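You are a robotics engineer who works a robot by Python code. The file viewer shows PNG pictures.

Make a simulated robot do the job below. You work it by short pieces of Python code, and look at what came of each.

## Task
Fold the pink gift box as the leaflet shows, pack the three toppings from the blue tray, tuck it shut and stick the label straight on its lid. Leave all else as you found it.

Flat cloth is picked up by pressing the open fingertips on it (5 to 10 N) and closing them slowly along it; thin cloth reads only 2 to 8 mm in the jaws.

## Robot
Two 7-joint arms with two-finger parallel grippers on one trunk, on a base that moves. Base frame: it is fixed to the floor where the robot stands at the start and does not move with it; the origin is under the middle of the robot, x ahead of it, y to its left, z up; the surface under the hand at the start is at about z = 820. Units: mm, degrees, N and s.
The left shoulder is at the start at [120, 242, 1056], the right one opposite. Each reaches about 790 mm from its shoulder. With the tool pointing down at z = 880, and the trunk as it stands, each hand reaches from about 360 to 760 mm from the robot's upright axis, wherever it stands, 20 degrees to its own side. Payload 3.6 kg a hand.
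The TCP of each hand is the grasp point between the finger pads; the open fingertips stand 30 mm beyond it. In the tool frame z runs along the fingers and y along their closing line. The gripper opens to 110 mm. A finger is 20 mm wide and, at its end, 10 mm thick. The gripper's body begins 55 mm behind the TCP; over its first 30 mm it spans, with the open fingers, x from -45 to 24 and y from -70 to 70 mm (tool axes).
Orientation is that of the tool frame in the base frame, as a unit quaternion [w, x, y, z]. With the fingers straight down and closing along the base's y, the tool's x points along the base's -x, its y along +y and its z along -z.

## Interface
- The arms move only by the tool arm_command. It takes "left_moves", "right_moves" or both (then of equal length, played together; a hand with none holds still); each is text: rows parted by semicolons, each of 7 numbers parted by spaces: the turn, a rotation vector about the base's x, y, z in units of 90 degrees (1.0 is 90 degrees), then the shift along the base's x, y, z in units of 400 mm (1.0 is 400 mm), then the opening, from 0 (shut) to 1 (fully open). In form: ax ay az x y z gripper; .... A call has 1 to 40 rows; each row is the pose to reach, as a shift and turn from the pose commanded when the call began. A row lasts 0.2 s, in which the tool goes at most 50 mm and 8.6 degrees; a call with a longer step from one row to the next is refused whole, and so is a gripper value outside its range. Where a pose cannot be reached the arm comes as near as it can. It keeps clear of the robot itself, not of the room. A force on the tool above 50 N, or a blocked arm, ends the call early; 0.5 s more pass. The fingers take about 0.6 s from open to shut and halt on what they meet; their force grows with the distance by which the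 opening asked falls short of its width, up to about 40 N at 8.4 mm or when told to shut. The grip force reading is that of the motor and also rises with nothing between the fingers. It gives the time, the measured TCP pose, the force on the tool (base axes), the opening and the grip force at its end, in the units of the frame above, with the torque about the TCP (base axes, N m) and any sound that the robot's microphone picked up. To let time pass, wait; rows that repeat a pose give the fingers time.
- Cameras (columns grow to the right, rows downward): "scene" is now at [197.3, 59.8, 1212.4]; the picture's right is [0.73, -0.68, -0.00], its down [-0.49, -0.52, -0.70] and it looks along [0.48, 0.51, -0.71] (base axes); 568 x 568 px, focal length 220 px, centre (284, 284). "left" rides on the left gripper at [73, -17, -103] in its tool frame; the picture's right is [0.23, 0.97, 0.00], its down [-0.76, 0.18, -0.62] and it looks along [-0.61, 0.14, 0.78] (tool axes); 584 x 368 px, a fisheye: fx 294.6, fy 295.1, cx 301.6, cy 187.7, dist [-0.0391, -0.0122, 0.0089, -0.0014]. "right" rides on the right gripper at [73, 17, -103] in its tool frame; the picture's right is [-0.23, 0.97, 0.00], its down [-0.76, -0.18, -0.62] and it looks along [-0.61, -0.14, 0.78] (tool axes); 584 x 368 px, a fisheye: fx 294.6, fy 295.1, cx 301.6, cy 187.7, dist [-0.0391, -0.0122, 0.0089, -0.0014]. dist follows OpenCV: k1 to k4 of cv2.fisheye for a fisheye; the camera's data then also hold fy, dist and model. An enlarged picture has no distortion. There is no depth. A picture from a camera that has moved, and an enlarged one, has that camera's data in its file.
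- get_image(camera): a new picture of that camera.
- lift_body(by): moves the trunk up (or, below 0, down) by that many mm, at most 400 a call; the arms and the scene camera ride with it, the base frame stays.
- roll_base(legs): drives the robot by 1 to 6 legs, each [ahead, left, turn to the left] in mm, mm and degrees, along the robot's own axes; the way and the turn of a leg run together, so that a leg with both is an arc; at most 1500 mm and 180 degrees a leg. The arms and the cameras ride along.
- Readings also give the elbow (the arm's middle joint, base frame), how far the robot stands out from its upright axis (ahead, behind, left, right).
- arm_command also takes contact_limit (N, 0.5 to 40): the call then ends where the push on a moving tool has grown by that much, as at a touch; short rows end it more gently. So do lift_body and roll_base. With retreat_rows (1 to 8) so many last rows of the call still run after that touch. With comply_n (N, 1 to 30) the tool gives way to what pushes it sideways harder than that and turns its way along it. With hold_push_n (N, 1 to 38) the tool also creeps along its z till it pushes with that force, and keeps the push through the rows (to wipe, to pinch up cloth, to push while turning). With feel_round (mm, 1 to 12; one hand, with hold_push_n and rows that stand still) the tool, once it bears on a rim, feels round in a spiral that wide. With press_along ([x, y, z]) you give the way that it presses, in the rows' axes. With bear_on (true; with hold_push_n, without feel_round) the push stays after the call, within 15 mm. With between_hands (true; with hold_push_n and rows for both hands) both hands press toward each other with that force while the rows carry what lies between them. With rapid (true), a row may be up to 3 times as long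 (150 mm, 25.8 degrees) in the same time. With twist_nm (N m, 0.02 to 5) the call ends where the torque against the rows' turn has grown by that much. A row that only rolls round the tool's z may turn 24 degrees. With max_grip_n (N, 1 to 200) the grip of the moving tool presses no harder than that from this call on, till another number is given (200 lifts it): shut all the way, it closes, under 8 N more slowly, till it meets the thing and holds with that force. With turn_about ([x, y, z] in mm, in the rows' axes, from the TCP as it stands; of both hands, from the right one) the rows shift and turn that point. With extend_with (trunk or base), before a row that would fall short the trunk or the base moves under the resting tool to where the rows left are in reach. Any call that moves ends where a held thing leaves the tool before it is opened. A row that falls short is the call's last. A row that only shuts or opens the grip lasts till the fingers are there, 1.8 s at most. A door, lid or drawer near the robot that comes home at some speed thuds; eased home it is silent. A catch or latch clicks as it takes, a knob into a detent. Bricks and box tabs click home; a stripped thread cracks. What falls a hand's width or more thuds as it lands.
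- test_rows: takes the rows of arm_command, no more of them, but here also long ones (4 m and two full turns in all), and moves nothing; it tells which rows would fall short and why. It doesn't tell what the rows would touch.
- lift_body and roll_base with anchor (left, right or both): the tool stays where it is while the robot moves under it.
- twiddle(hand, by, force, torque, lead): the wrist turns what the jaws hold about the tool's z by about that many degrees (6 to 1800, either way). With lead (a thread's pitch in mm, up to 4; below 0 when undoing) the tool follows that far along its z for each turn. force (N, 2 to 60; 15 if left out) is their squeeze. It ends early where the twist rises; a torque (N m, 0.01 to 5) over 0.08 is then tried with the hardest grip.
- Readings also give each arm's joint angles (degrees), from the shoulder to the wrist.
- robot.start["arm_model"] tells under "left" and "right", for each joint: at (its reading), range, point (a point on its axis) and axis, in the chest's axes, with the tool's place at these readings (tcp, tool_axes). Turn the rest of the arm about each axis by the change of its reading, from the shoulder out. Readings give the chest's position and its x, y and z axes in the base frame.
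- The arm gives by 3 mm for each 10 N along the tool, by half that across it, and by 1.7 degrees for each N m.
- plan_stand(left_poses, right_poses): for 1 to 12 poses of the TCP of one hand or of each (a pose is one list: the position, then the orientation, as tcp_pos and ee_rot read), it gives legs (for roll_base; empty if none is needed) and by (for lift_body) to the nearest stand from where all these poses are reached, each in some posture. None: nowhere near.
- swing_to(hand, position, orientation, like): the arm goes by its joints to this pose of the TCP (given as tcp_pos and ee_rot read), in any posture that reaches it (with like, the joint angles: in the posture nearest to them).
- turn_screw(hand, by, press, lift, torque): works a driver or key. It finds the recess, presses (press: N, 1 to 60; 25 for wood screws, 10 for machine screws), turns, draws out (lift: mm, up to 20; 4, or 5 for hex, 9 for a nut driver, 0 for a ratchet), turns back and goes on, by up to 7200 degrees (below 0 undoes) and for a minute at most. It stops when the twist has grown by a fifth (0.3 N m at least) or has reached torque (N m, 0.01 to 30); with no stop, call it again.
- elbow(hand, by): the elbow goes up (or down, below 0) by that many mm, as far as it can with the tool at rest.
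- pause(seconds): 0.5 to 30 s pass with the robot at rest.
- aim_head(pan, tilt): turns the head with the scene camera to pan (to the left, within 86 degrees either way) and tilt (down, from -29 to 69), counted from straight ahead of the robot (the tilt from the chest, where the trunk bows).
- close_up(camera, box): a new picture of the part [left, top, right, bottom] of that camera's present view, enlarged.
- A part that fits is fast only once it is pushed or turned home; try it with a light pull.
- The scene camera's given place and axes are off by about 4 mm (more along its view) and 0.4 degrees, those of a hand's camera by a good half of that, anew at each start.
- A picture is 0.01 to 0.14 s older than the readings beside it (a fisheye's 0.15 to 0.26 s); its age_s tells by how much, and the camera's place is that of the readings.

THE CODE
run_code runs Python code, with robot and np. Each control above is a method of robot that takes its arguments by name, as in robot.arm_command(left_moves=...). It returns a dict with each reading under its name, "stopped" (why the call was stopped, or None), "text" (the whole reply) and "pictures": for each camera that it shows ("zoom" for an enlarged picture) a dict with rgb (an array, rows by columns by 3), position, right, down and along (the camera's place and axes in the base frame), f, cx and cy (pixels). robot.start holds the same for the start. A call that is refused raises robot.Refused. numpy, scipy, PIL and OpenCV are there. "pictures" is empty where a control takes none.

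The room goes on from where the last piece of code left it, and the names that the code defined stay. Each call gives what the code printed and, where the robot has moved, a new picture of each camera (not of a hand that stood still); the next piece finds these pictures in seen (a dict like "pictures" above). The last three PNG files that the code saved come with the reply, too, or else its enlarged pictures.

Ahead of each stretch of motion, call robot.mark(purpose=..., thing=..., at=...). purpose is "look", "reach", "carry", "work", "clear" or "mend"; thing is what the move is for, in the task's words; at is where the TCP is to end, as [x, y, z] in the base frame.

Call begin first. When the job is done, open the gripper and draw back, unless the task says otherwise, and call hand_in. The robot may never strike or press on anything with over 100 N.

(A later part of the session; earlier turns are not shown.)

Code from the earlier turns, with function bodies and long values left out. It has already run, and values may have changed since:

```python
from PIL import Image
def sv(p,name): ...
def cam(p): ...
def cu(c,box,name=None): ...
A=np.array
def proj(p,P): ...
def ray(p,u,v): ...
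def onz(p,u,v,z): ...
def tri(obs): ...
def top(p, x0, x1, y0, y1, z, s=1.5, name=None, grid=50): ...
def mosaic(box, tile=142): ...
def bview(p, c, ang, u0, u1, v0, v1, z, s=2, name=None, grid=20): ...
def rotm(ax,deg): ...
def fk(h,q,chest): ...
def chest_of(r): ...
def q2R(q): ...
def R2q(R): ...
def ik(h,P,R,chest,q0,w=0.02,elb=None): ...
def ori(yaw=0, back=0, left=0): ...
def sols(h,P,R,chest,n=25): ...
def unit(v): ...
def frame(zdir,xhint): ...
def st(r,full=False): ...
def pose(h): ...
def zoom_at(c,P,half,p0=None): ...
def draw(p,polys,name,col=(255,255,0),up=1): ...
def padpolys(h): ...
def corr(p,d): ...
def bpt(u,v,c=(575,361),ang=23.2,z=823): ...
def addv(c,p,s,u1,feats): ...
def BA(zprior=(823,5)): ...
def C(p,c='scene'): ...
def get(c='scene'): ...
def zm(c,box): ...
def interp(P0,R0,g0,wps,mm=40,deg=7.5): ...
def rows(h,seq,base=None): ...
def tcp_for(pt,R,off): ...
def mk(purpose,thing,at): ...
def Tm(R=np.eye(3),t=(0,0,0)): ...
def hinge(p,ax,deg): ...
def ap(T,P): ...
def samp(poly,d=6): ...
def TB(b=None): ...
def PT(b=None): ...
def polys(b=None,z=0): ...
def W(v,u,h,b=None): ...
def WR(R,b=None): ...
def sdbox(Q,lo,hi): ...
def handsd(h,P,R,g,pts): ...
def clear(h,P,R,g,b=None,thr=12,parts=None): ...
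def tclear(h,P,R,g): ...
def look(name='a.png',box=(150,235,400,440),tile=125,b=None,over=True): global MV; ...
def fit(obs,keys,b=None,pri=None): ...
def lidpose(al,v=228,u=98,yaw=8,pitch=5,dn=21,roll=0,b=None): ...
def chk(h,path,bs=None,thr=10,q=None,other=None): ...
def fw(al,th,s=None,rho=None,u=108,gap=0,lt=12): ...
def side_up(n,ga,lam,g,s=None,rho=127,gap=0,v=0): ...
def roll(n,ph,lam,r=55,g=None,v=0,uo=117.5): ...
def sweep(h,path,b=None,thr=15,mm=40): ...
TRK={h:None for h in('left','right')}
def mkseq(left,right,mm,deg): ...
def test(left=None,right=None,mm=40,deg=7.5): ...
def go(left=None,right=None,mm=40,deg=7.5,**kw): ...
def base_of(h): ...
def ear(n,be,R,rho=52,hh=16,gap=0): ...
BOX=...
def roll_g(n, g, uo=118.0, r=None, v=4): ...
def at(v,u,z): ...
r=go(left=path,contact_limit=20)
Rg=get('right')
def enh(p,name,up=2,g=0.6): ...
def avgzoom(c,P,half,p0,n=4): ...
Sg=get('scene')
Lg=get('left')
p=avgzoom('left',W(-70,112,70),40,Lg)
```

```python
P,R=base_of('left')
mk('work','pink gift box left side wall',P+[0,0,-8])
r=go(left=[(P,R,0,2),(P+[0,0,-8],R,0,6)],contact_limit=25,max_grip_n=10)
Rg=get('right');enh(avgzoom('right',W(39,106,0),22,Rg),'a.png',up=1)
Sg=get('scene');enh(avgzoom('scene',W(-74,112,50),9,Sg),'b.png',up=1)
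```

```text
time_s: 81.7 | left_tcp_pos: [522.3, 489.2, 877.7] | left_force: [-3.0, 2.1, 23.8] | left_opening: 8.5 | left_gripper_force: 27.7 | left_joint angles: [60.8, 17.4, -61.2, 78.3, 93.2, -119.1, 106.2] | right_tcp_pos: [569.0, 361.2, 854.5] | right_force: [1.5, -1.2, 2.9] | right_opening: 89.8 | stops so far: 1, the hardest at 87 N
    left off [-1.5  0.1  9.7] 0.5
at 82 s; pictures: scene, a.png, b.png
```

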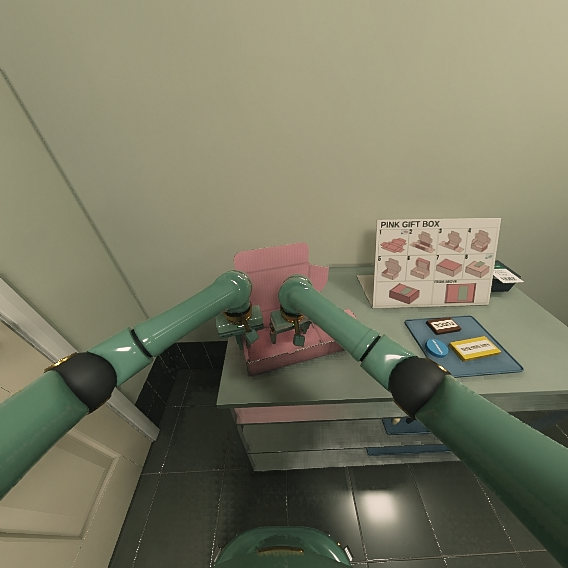

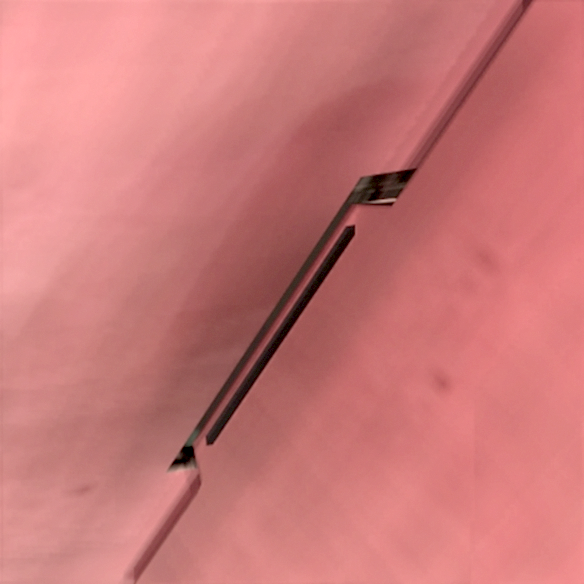

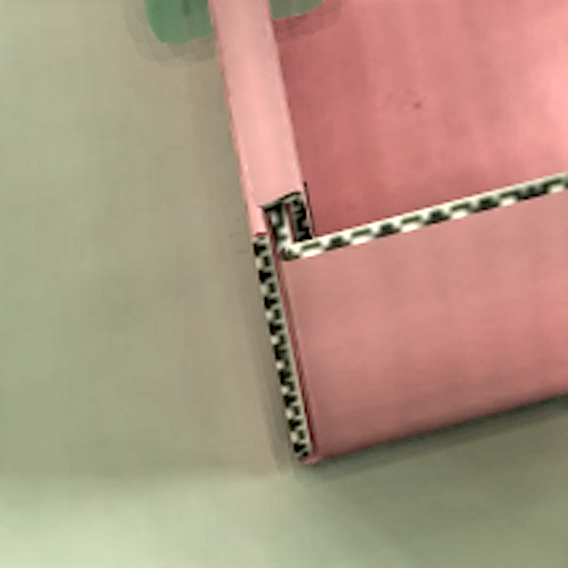

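```python
P,R=base_of('left')
r=go(left=[(P,R,10.5,1),(P,R,10.5,2)])
Rg=get('right');enh(avgzoom('right',W(39,106,0),22,Rg),'a.png',up=1)
Sg=get('scene');enh(avgzoom('scene',W(-74,112,50),9,Sg),'b.png',up=1)
```

```text
time_s: 84.4 | left_tcp_pos: [522.6, 489.0, 878.1] | left_force: [1.5, -0.4, -1.0] | left_mean force: [0.25, -0.87, 0.09] | left_opening: 10.8 | left_gripper_force: 0.7 | left_joint angles: [60.9, 17.6, -61.4, 79.0, 93.5, -119.3, 106.9] | right_tcp_pos: [568.8, 359.8, 854.0] | right_force: [-1.3, 0.5, 4.3] | right_mean force: [-0.63, 0.08, 4.14] | right_opening: 89.8 | stops so far: 1, the hardest at 87 N
    left off [-1.2 -0.1 10.1] 0.5
at 84 s; pictures: scene, a.png, b.png
```

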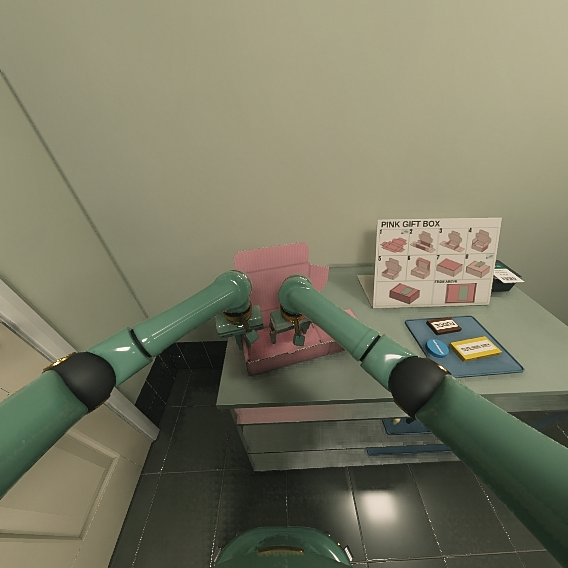

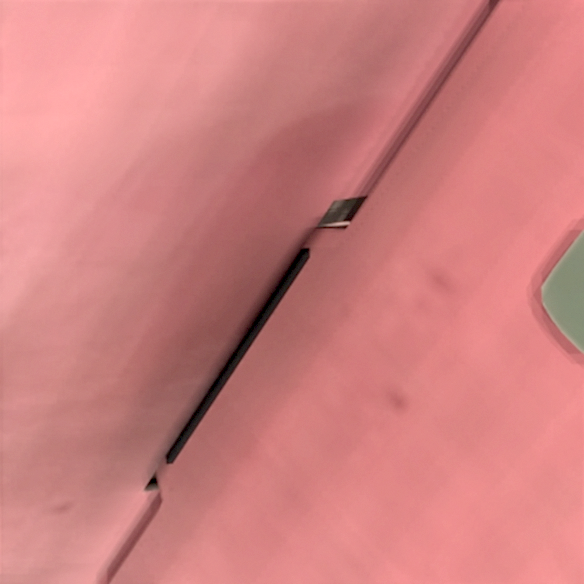

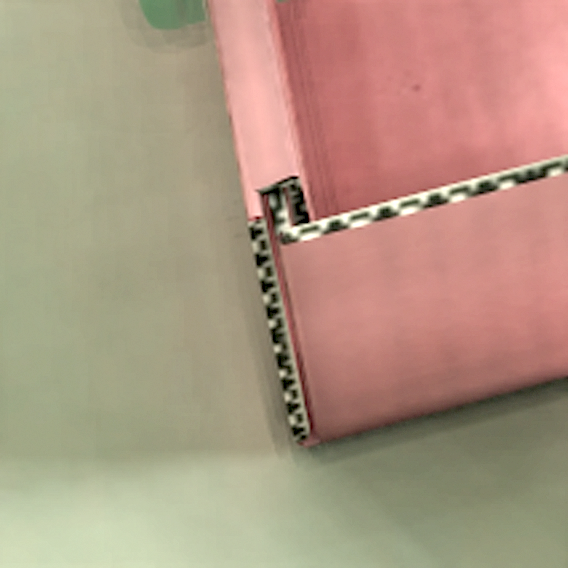

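```python
TRK['left']=None
P,R=pose('left');mk('clear','pink gift box left side wall',P+[0,0,12])
r=go(left=[(P,R,20,1),(P+[0,0,12],R,20,1)],max_grip_n=200)
Rg=get('right');enh(avgzoom('right',W(39,106,0),22,Rg),'a.png',up=1);enh(avgzoom('right',W(-39,106,0),26,Rg),'c.png',up=1)
Sg=get('scene');enh(avgzoom('scene',W(-74,112,50),9,Sg),'b.png',up=1)
```

```text
time_s: 85.4 | left_tcp_pos: [521.2, 487.0, 880.8] | left_force: [0.6, 0.5, 0.9] | left_opening: 19.9 | left_gripper_force: 0.1 | left_joint angles: [61.2, 17.8, -61.6, 79.7, 94.3, -119.9, 107.9] | right_tcp_pos: [568.8, 359.8, 854.0] | right_force: [-1.3, 0.1, 5.6] | right_opening: 89.8 | stops so far: 1, the hardest at 87 N
    left off [-1.4 -2.  -9.3] 0.0
at 85 s; pictures: scene, left, a.png, c.png, b.png
```

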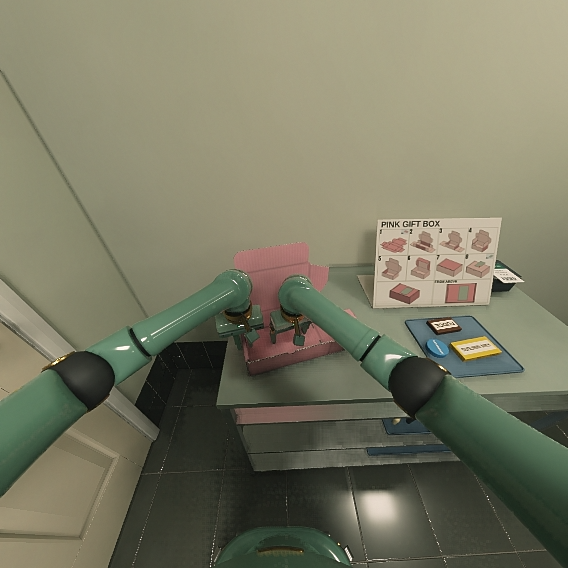

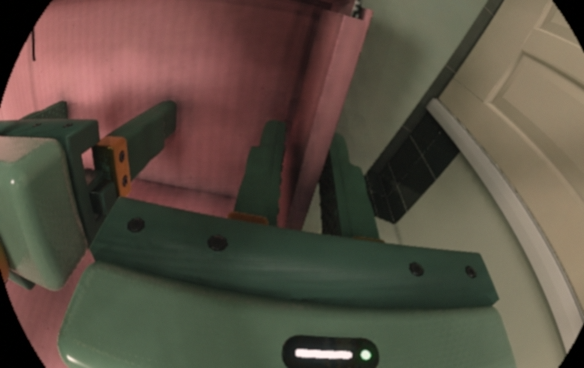

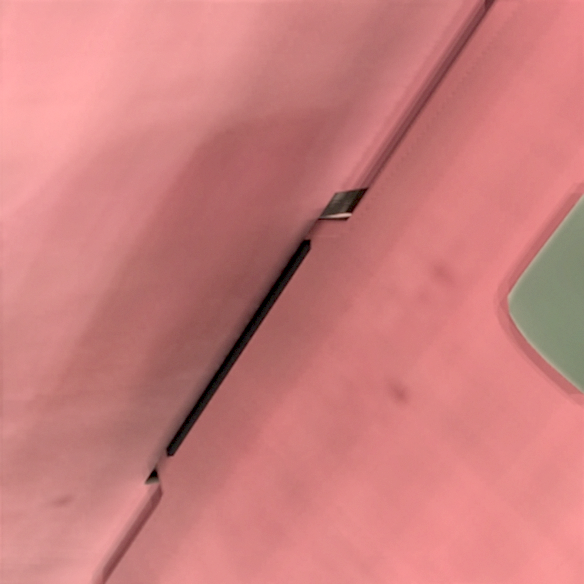

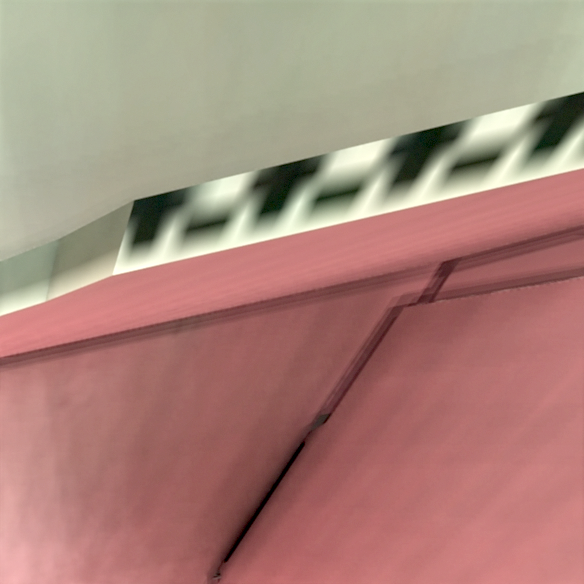

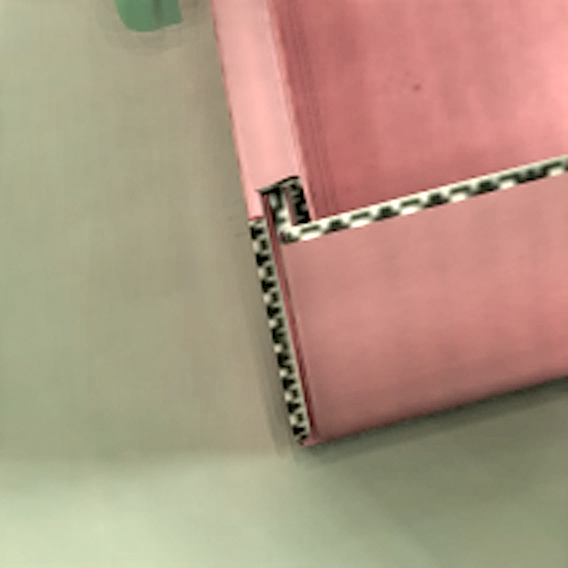

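```python
TRK['left']=None
P,R=pose('left');Ti=np.linalg.inv(TB());print(ap(Ti,P))
Rv=WR(ori(0,0,0))
w=[(at(3,110.5,932),Rv,20),(at(2,103,934),Rv,0,3),(at(2,103,929),Rv,0)]
test(left=w)
mk('reach','pink gift box left side wall',w[-1][0])
r=go(left=w)
P,R=base_of('left')
mk('work','pink gift box left side wall',P+[0,0,-6])
r=go(left=[(P+[0,0,-18],R,0,12)],contact_limit=30)
Rg=get('right');enh(avgzoom('right',W(39,106,0),22,Rg),'a.png',up=1)
Sg=get('scene');enh(avgzoom('scene',W(-74,112,50),9,Sg),'b.png',up=1)
```

```text
[  0.94943255 110.68079559  58.4       ]
6 rows: every row is in reach
time_s: 86.9 | left_tcp_pos: [524.5, 481.1, 929.2] | left_force: [0.6, -0.6, -0.4] | left_opening: 0.2 | left_gripper_force: 27.8 | left_joint angles: [67.3, 18.0, -62.8, 81.4, 103.9, -126.1, 114.3] | right_tcp_pos: [568.8, 359.8, 854.0] | right_force: [-0.4, 0.1, 4.7] | right_opening: 89.8 | stops so far: 1, the hardest at 87 N
    left off [0.2 1.2 0.2] 0.2
time_s: 89.5 | left_tcp_pos: [524.7, 480.2, 924.0] | left_force: [3.1, -2.1, 27.1] | left_opening: 0.2 | left_gripper_force: 27.2 | left_joint angles: [66.4, 17.6, -62.6, 80.8, 101.5, -124.6, 112.7] | right_tcp_pos: [567.3, 360.2, 855.0] | right_force: [1.9, 1.7, 3.0] | right_opening: 89.8 | heard: click, click | stops so far: 1, the hardest at 87 N
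    left off [ 0.4  0.3 13. ] 0.5
at 90 s; pictures: scene, left, a.png, b.png
```

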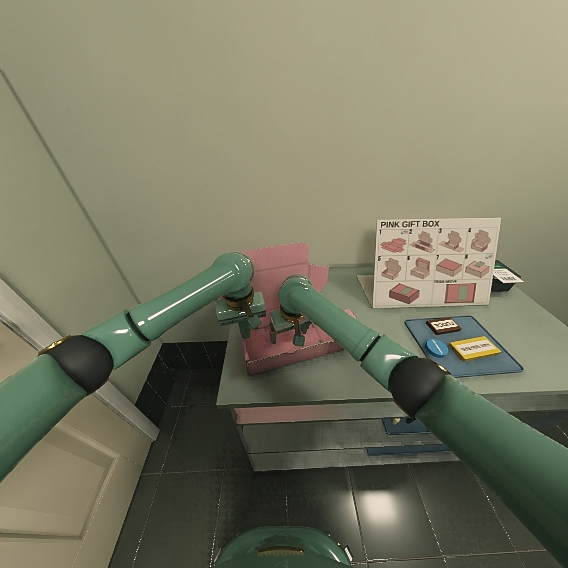

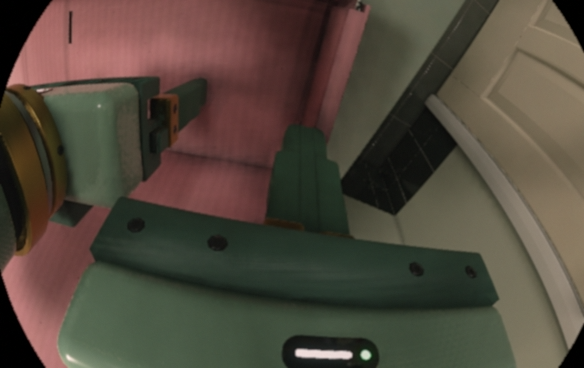

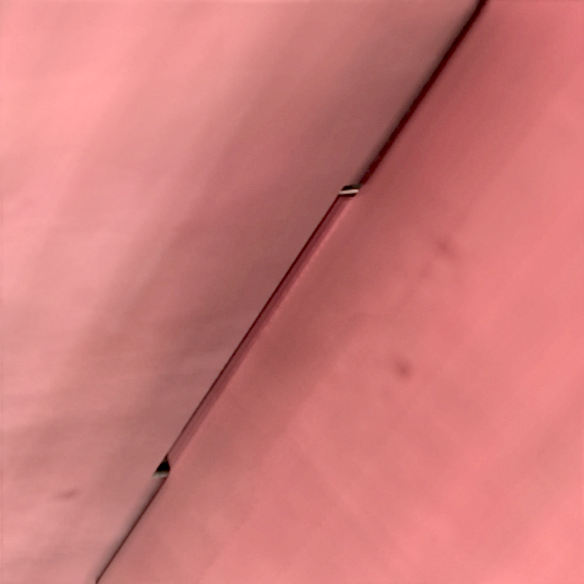

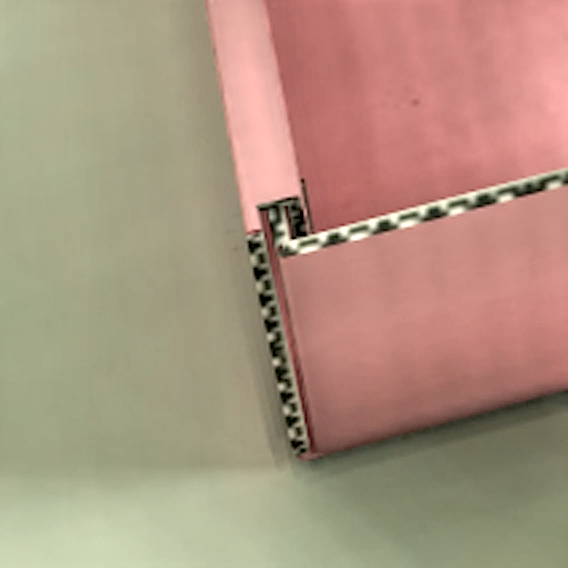

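```python
BOX.update(SL=90,TL=90,IL=90,eFL=90,eBL=90)
Pl,Rl=base_of('left');Pr,Rr=pose('right')
wl=[(at(2,103,934),Rv,0),(at(2,111.5,936),Rv,30,3),(at(2,111.5,884),Rv,30,3)]
b2=dict(BOX,x=487,y=385,a=-25)
Rw=WR(ori(0,6,-8),b2)
wr=[(Pr+[-8,-2,60],Rr,70),(Pr+[-50,-30,125],Rr,30),(A([400,200,1000]),Rw,0)]
sweep('right',wr);test(left=wl,right=wr)
mk('reach','pink gift box',wl[-1][0])
r=go(left=wl,right=wr)
r=go(left=[(wl[-1][0],Rv,0)])
look(box=(150,200,400,450));
```

```text
right sweep {}
12 rows: every row is in reach
time_s: 92.7 | left_tcp_pos: [521.5, 487.2, 884.4] | left_force: [0.1, 0.1, -0.2] | left_opening: 29.8 | left_gripper_force: 0.0 | left_joint angles: [61.9, 17.8, -62.0, 80.0, 95.8, -120.8, 108.8] | right_tcp_pos: [401.9, 201.5, 999.2] | right_force: [-0.3, 0.0, -0.4] | right_opening: 0.0 | right_gripper_force: 31.1 | right_joint angles: [59.4, 45.5, -52.8, 128.5, 115.1, -131.1, 142.0] | stops so far: 1, the hardest at 87 N
    left off [-0.5 -0.9  0.4] 0.2
    right off [ 1.9  1.5 -0.8] 0.5
time_s: 93.3 | left_tcp_pos: [521.1, 487.2, 884.1] | left_force: [0.3, 0.8, -0.3] | left_mean force: [0.3, -0.16, 0.48] | left_opening: 8.6 | left_gripper_force: 39.8 | left_joint angles: [61.8, 17.9, -62.0, 80.0, 95.7, -120.7, 108.7] | right_tcp_pos: [401.4, 201.4, 999.6] | right_force: [-0.5, 0.4, 0.4] | right_mean force: [0.21, -0.15, -0.1] | right_opening: 0.0 | stops so far: 1, the hardest at 87 N
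    left off [-0.9 -0.9  0.1] 0.1
at 93 s; pictures: scene, right, left, a.png
```

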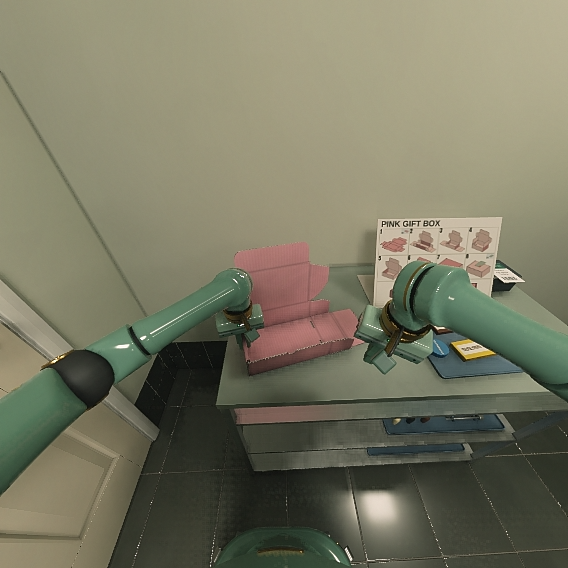

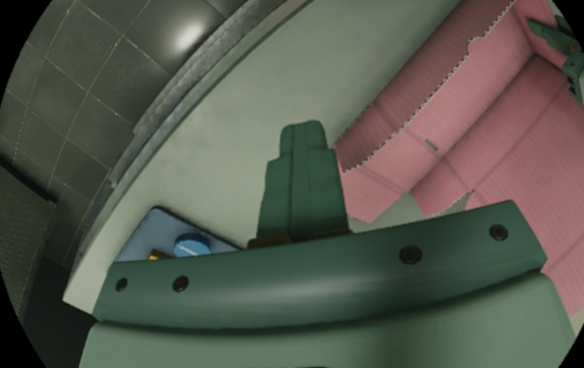

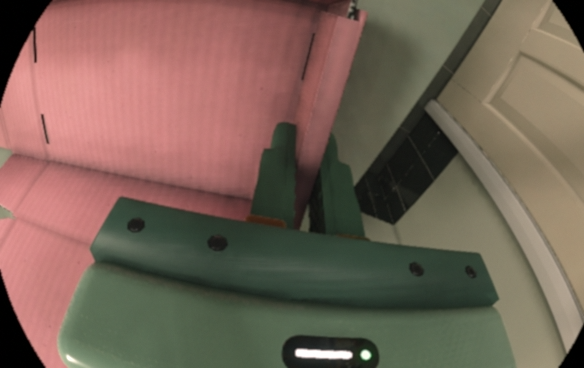

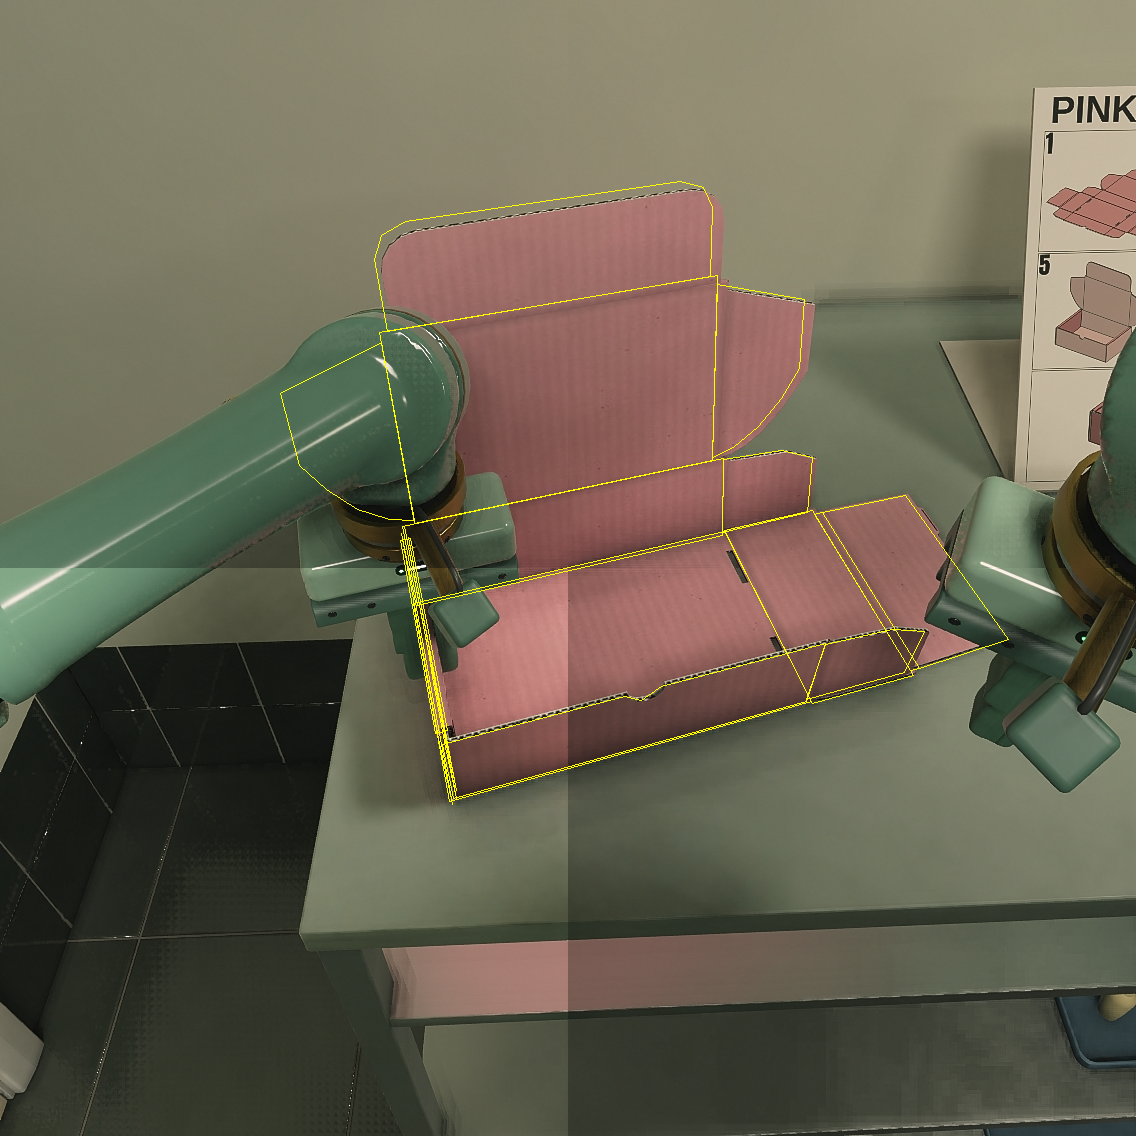

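```python
BOX.update(B=83.5,F=85.5)
b2=dict(BOX,x=487,y=385,a=-25)
D=TB(b2)@np.linalg.inv(TB())
Pl,Rl=base_of('left');Pt=ap(D,Pl);Rt=D[:3,:3]@Rl
print(Pt,clear('right',*pose('right'),0,b2,thr=40))
sv0=dict(BOX);BOX=b2
RHl=WR(ori(0,10,0));PHl=tcp_for(W(6,34,0),RHl,(10,0,30))
chk('left',[(Pt,Rt,8),(PHl,RHl,90)])
tp=[ear('eFR',0,WR(ori(0,4,-10)),rho=50,hh=18,gap=5),ear('eFR',132,WR(ori(0,6,-12)),hh=18),ear('eBR',0,WR(ori(0,0,-50)),rho=46,gap=8),ear('eBR',133,WR(ori(0,8,-25))),side_up('R',0,45,70,s=20,gap=2,v=-12),side_up('R',90,30,70,rho=128),roll('R',90,28),roll('R',180,0,52)]
chk('right',tp,[dict(),dict(eFR=132),dict(eFR=90),dict(eFR=90,eBR=133),dict(eFR=90,eBR=90),dict(eFR=90,eBR=90,SR=90),dict(eFR=90,eBR=90,SR=90,TR=45,IR=45),dict(eFR=90,eBR=90,SR=90,TR=90,IR=90)],other=('left',PHl,RHl,90))
test(left=[(Pt,Rt,0),(Pt+[0,0,60],Rt,90),(PHl+[0,0,90],RHl,90),(PHl,RHl,90)])
test(right=tp,mm=120,deg=25)
BOX=sv0
```

```text
[535.93455176 485.20808173 884.        ] {}
0  [536. 485. 884.] [  62   16  -60   75   94 -121   65] 0 elb [ 328.  685. 1053.] {'f+:eFL': 1.4, 'f-:eFL': 3.8, 'f+:eBL': 1.4, 'f-:eBL': 3.8, 'f+:SL': -1.4, 'f-:SL': 6.6, 'f+:TL': -1.4, 'f-:TL': 0.1, 'f+:IL': 5.1, 'f-:IL': 0.1} {} 
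1  [511. 411. 854.] [  56   11  -64   81   77 -108   68] 0 elb [ 311.  659. 1023.] {'f+:base': 0.7, 'f-:base': 0.7} {'f+': 3.1, 'f-': 4.1} 
0 {} [331. 273. 870.] [  39   36  -63  130   82 -120  141] 0 elb [216. -20. 995.] {'f+:eFR': 3.6, 'f-:eFR': 3.8} {} {}
1 {'eFR': 132} [420. 311. 870.] [  45   26  -61  112   79 -115  130] 0 elb [257.  31. 995.] {'f+:eFR': 0.4, 'f-:eFR': 7.3} {'f+': 19.9, 'f-': 19.5} {}
2 {'eFR': 90} [497. 180. 858.] [ 20  30 -14  95  95 -81  58] 0 elb [153.  -7. 955.] {'f+:eBR': 3.5, 'f-:eBR': 5.4} {'f+': 18.9, 'f-': 11.3} {}
3 {'eFR': 90, 'eBR': 133} [467. 284. 865.] [  26   16  -30  109   65 -109  100] 0 elb [185.  69. 936.] {'f+:eBR': 0.9, 'f-:eBR': 6.3} {'f+': 17.8, 'f-': 15.6} {}
4 {'eFR': 90, 'eBR': 90} [348. 115. 795.] [-10  18  14 109  94 -98  47] 0 elb [  5.  39. 926.] {'f+:IR': 1.1} {'f+': 8.6, 'body': 16.3} {}
5 {'eFR': 90, 'eBR': 90, 'SR': 90} [415. 230. 952.] [  25   28  -19  126   97 -124  113] 0 elb [177.   3. 959.] {'f+:IR': 0.5} {} {}
6 {'eFR': 90, 'eBR': 90, 'SR': 90, 'TR': 45, 'IR': 45} [444. 294. 909.] [  28   17  -28  114   82 -120  109] 0 elb [197.  65. 942.] {'f-:eFR': 3.6, 'f-:eBR': 3.4, 'f-:SR': 1.6, 'f+:IR': 1.0} {} {}
7 {'eFR': 90, 'eBR': 90, 'SR': 90, 'TR': 90, 'IR': 90} [439. 283. 870.] [  43   18  -49  100   96 -142  135] 0 elb [261.  69. 982.] {'f+:eFR': 3.9, 'f-:eFR': 3.4, 'f+:eBR': 3.9, 'f-:eBR': 3.4, 'f+:SR': 6.7, 'f-:SR': 0.6, 'f+:TR': 0.2, 'f-:TR': 0.6, 'f+:IR': 0.2, 'f-:IR': 7.1} {} {}
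13 rows: every row is in reach
14 rows: every row is in reach
at 93 s; pictures: scene
```

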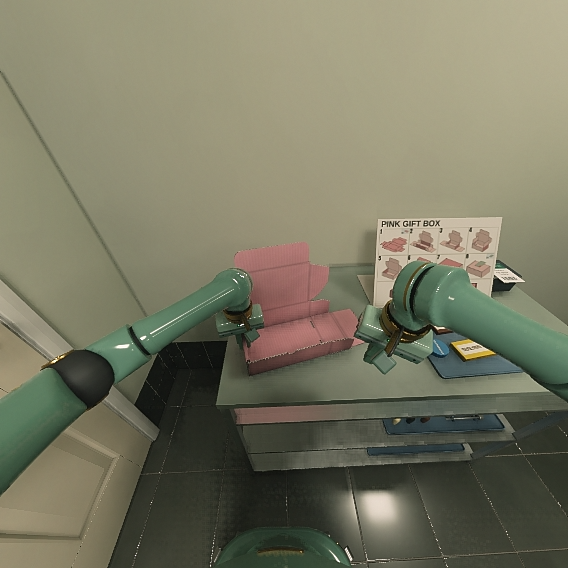

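```python
b2=dict(BOX,x=483,y=385,a=-25)
D=TB(b2)@np.linalg.inv(TB());Pt=ap(D,Pl);Rt=D[:3,:3]@Rl
mk('carry','pink gift box',Pt)
r=go(left=[(Pl+[0,0,2],Rl,0),(Pt+[0,0,2],Rt,0,8),(Pt,Rt,0)],deg=5.5)
BOX=b2
look(box=(150,200,400,450));
```

```text
time_s: 95.5 | left_tcp_pos: [532.3, 485.5, 884.3] | left_force: [0.7, 0.0, 4.1] | left_opening: 8.7 | left_gripper_force: 39.8 | left_joint angles: [62.1, 16.2, -60.5, 76.2, 94.4, -120.5, 65.0] | right_tcp_pos: [401.4, 201.5, 999.7] | right_force: [-0.7, -0.4, 0.7] | right_opening: 0.0 | stops so far: 1, the hardest at 87 N
    left off [0.4 0.3 0.3] 0.2
at 96 s; pictures: scene, left, a.png
```

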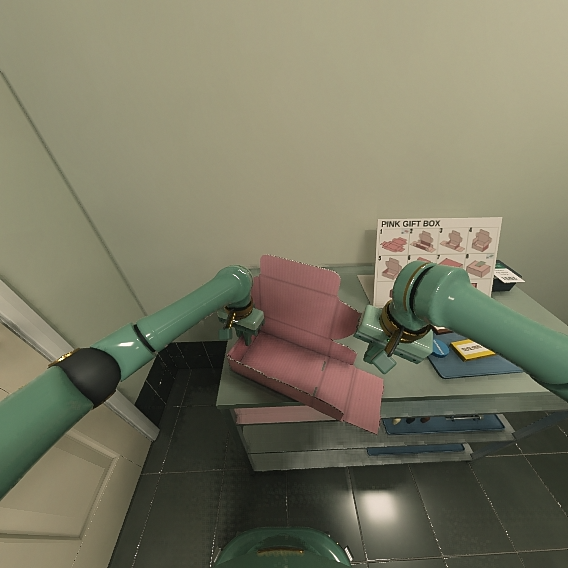

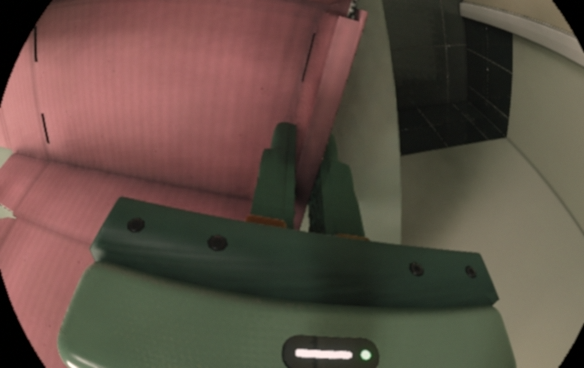

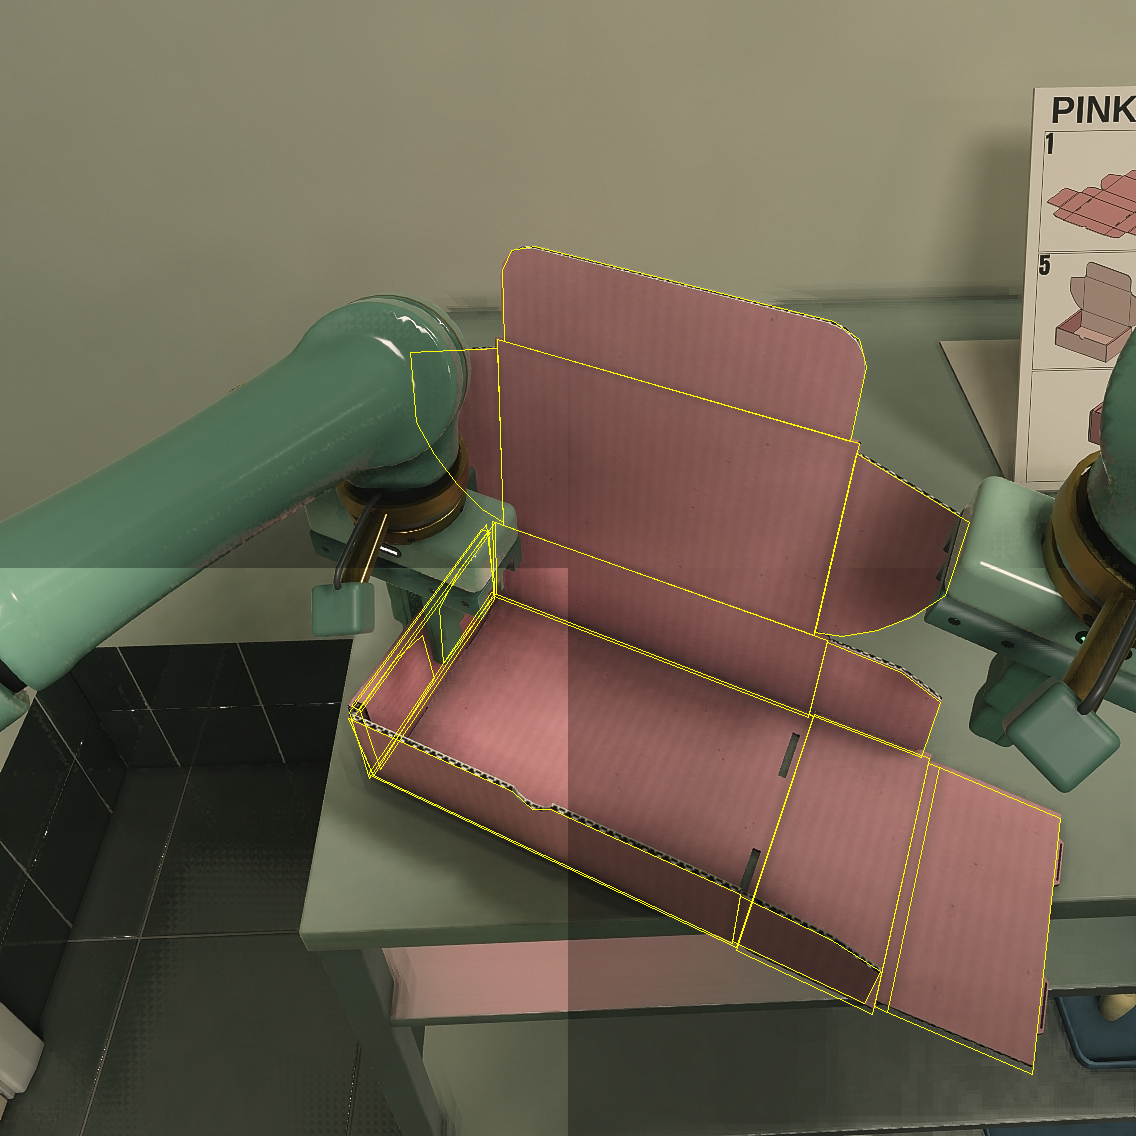

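```python
RHl=WR(ori(0,10,0));PHl=tcp_for(W(6,38,0),RHl,(10,0,30))
Pl,Rl=base_of('left')
wl=[(Pl,Rl,28),(Pl+[0,0,56],Rl,28),(PHl+[0,0,92],RHl,84,3),(PHl+[0,0,5],RHl,84,3)]
Re=WR(ori(0,5,-10))
e0=ear('eFR',0,Re,rho=52,hh=16,gap=7)
wr=[(e0[0]+[0,0,75],Re,0),e0]
sweep('left',wl[1:]);sweep('right',wr);test(left=wl,right=wr)
mk('reach','pink gift box right front ear',e0[0])
r=go(left=wl,right=wr)
mk('work','pink gift box',PHl)
P,R=base_of('left')
r=go(left=[(P+[0,0,-4],R,84,2),(P+[0,0,-4],R,84,3)],hold_push_n=24,press_along=[0,0,-1],bear_on=True)
look(box=(170,220,420,470));
```

```text
left sweep {'f+:eFL': (2.4, 0), 'f-:eFL': (4.2, 0), 'f+:eBL': (2.3, 0), 'f-:eBL': (4.2, 0), 'f+:SL': (-0.5, 0), 'f-:SL': (7.0, 0), 'f+:TL': (-0.5, 0), 'f-:TL': (0.5, 0), 'f+:IL': (6.0, 0), 'f-:IL': (0.5, 0), 'f+:base': (5.3, 11), 'f-:base': (5.3, 11), 'T:f+': (7.9, 11), 'T:f-': (8.2, 11)}
right sweep {'f+:eFR': (4.1, 7), 'f-:eFR': (4.2, 7)}
9 rows: every row is in reach
time_s: 97.8 | left_tcp_pos: [508.3, 416.2, 859.6] | left_force: [0.8, 0.2, 0.6] | left_opening: 83.6 | left_gripper_force: 0.1 | left_joint angles: [55.9, 11.7, -62.6, 83.1, 78.0, -110.4, 68.3] | right_tcp_pos: [328.0, 274.4, 866.9] | right_force: [0.1, -0.1, -0.5] | right_opening: 0.0 | right_gripper_force: 31.2 | right_joint angles: [37.0, 35.2, -62.9, 130.1, 79.8, -121.4, 141.3] | stops so far: 1, the hardest at 87 N
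    left off [-0.4  1.3  0.9] 0.5
    right off [ 4.3  2.6 -0.9] 0.2
time_s: 98.9 | left_tcp_pos: [507.8, 417.0, 853.1] | left_force: [-0.4, 4.5, 25.2] | left_mean force: [-0.24, 3.61, 24.96] | left_still pressing with: 24 | left_opening: 83.6 | left_gripper_force: 0.0 | left_joint angles: [55.3, 11.4, -62.6, 82.0, 76.6, -108.6, 66.8] | right_tcp_pos: [327.2, 273.3, 868.2] | right_force: [0.4, -0.2, -0.3] | right_mean force: [-0.44, 0.18, -0.04] | right_opening: 0.0 | stops so far: 1, the hardest at 87 N
    left off [-0.9  2.1 -1.6] 0.3
at 99 s; pictures: scene, right, left, a.png
```

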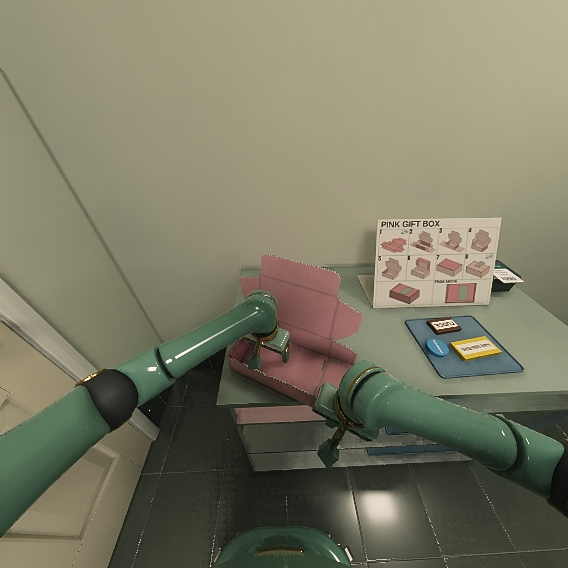

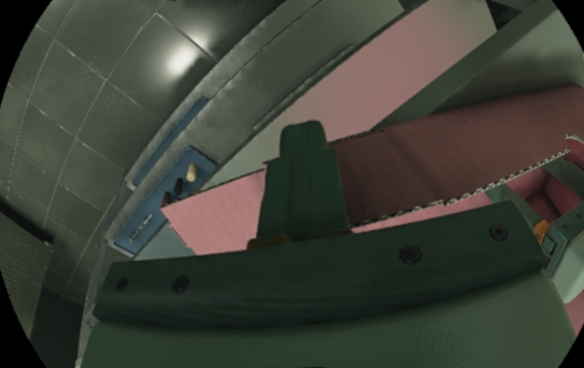

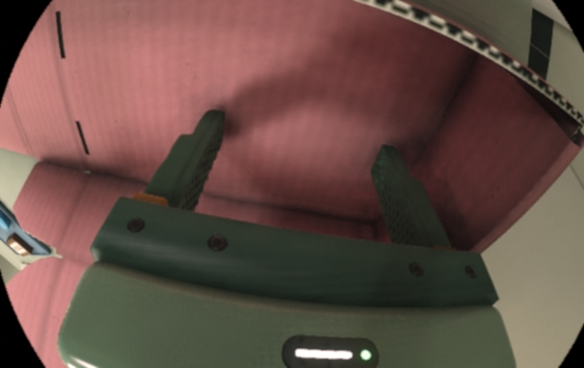

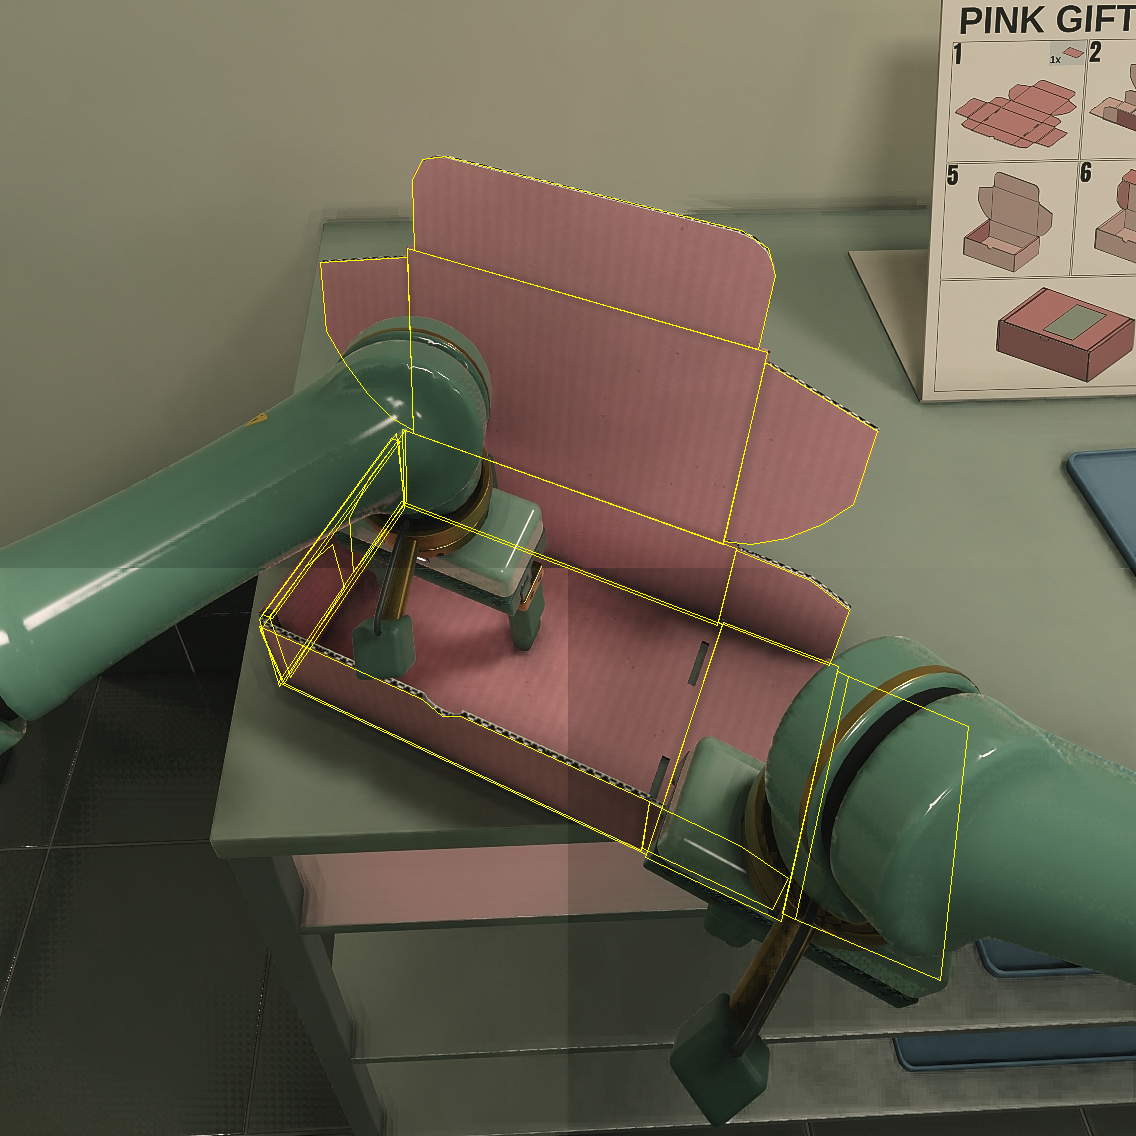

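```python
TRK['right']=None
eb=[(10,-10),(30,-10),(50,-10),(70,-11),(90,-12),(107,-12),(121,-12),(133,-12)]
ep=[ear('eFR',b,WR(ori(0,5,l)),rho=52,hh=16) for b,l in eb]
mk('work','pink gift box right front ear',ep[-1][0])
r=go(right=ep,contact_limit=9)
draw(get('right'),polys(dict(BOX,eFR=133)),'b.png',up=2)
draw(get('left'),polys(dict(BOX,eFR=133)),'a.png',up=2)
```

```text
time_s: 104.5 | left_tcp_pos: [507.8, 417.0, 853.1] | left_force: [-0.5, 3.4, 23.9] | left_still pressing with: 24 | left_opening: 83.6 | right_tcp_pos: [413.4, 310.4, 865.6] | right_force: [0.1, -0.3, 0.1] | right_opening: 0.0 | right_gripper_force: 31.0 | right_joint angles: [42.8, 25.3, -58.9, 111.4, 78.2, -115.1, 128.3] | stops so far: 1, the hardest at 87 N
    right off [-2.9 -1.  -2. ] 0.3
at 105 s; pictures: scene, right, b.png, a.png
```

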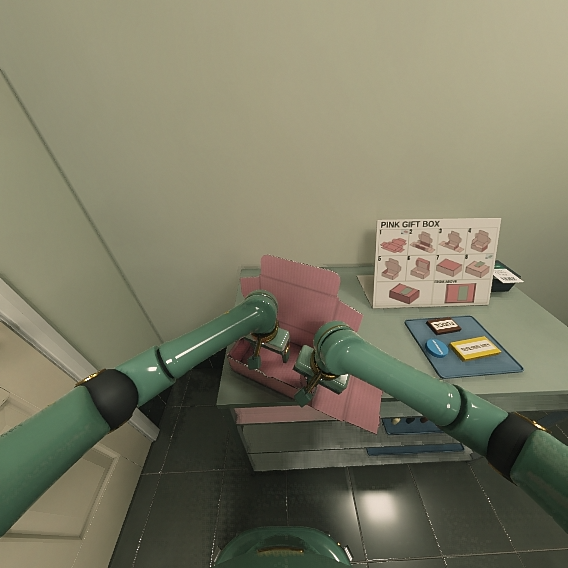

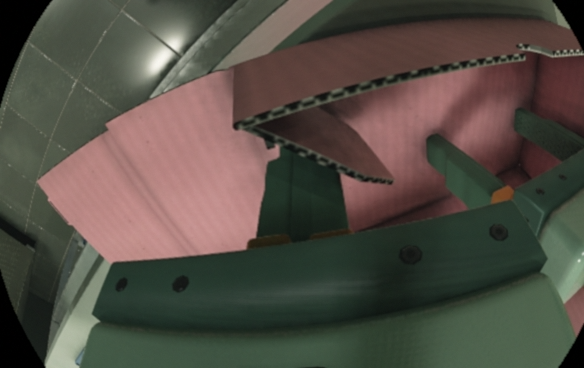

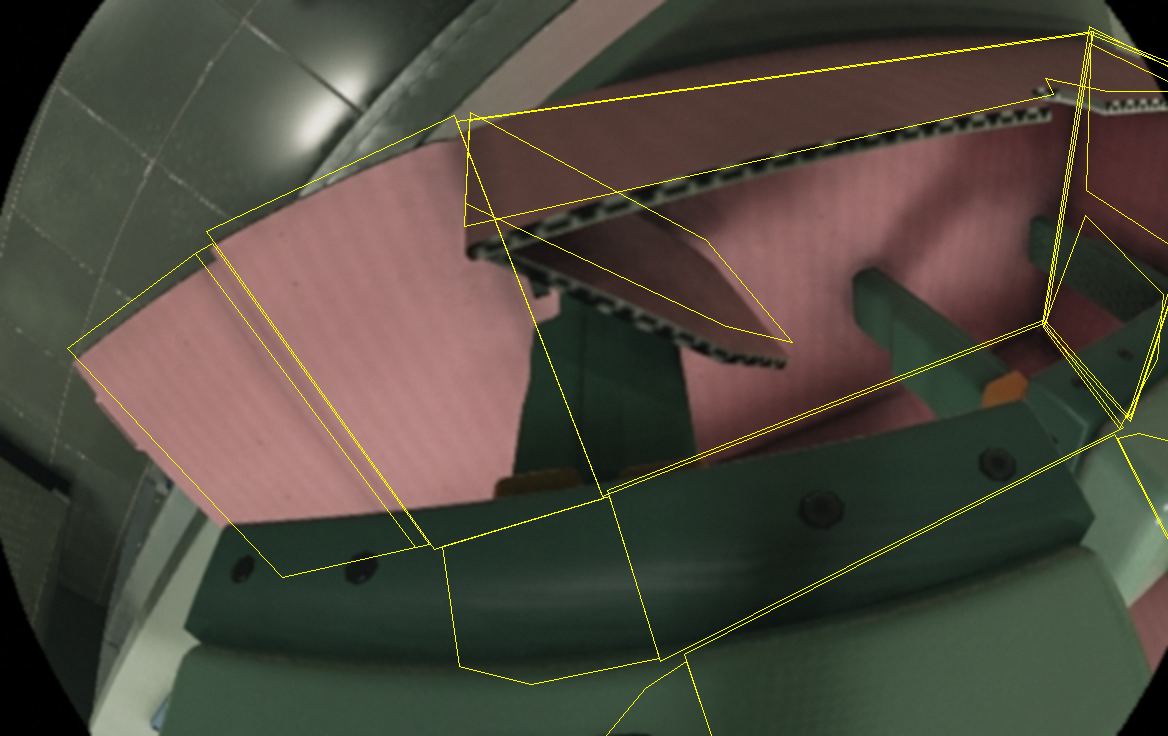

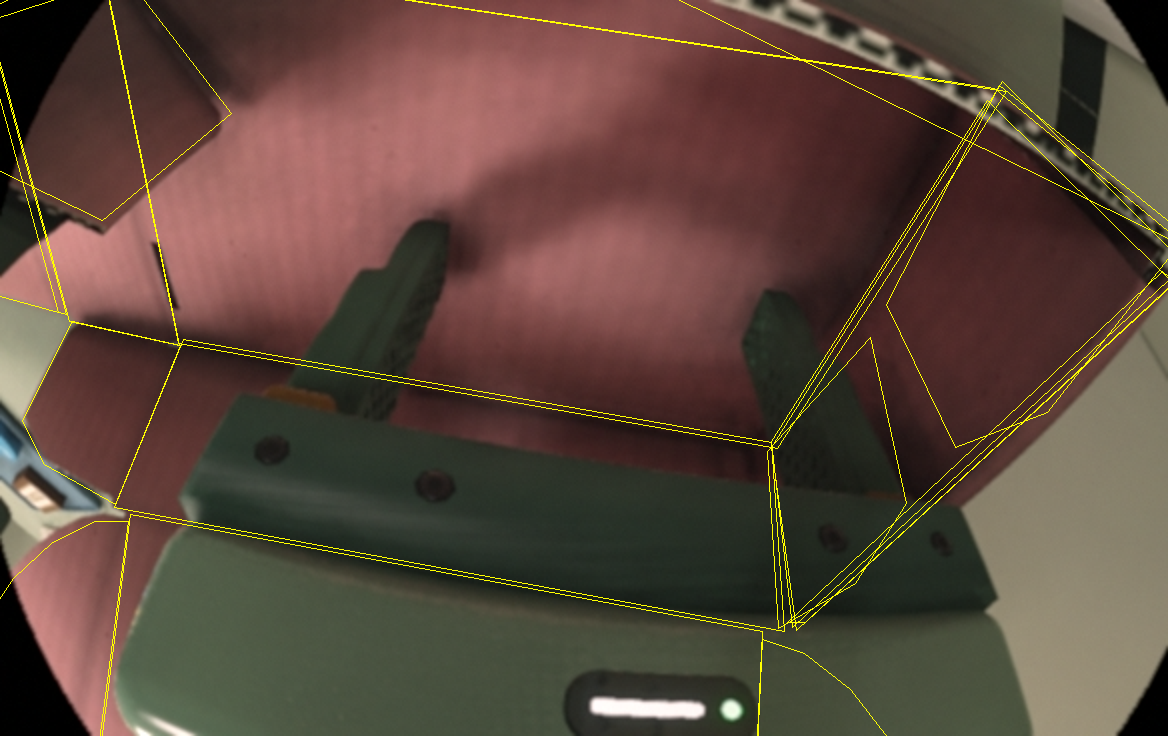

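```python
Re=WR(ori(0,5,-12))
e0=ear('eBR',0,WR(ori(0,0,-50)),rho=46,gap=10)
w=[ear('eFR',105,Re,hh=20),ear('eFR',72,Re,hh=30,gap=6),(W(15,-205,75),WR(ori(0,0,-30)),0),(W(62,-230,60),WR(ori(0,0,-45)),0),(W(102,-224,44),e0[1],0),e0]
bb=dict(BOX,eFR=87);sweep('right',w[1:],bb);test(right=w)
mk('reach','pink gift box right back ear',e0[0])
r=go(right=w,mm=34)
BOX['eFR']=87
look(box=(170,220,420,470));
```

```text
right sweep {'f+:eFR': (-6.6, 0), 'f-:eFR': (-5.9, 0), 'f+:eBR': (5.5, 17), 'f-:eBR': (7.4, 17), 'T:f-': (11.5, 17), 'f-:SR': (14.5, 17)}
11 rows: every row is in reach
time_s: 108.2 | left_tcp_pos: [507.8, 416.9, 853.1] | left_force: [-0.4, 3.7, 23.2] | left_still pressing with: 24 | left_opening: 83.6 | right_tcp_pos: [491.4, 180.4, 853.2] | right_force: [0.2, -0.6, 0.0] | right_opening: 0.0 | right_gripper_force: 31.5 | right_joint angles: [23.8, 40.4, -27.9, 94.1, 99.0, -65.4, 54.6] | stops so far: 1, the hardest at 87 N
    right off [-3.7  1.5 -4.5] 0.3
at 108 s; pictures: scene, right, a.png
```

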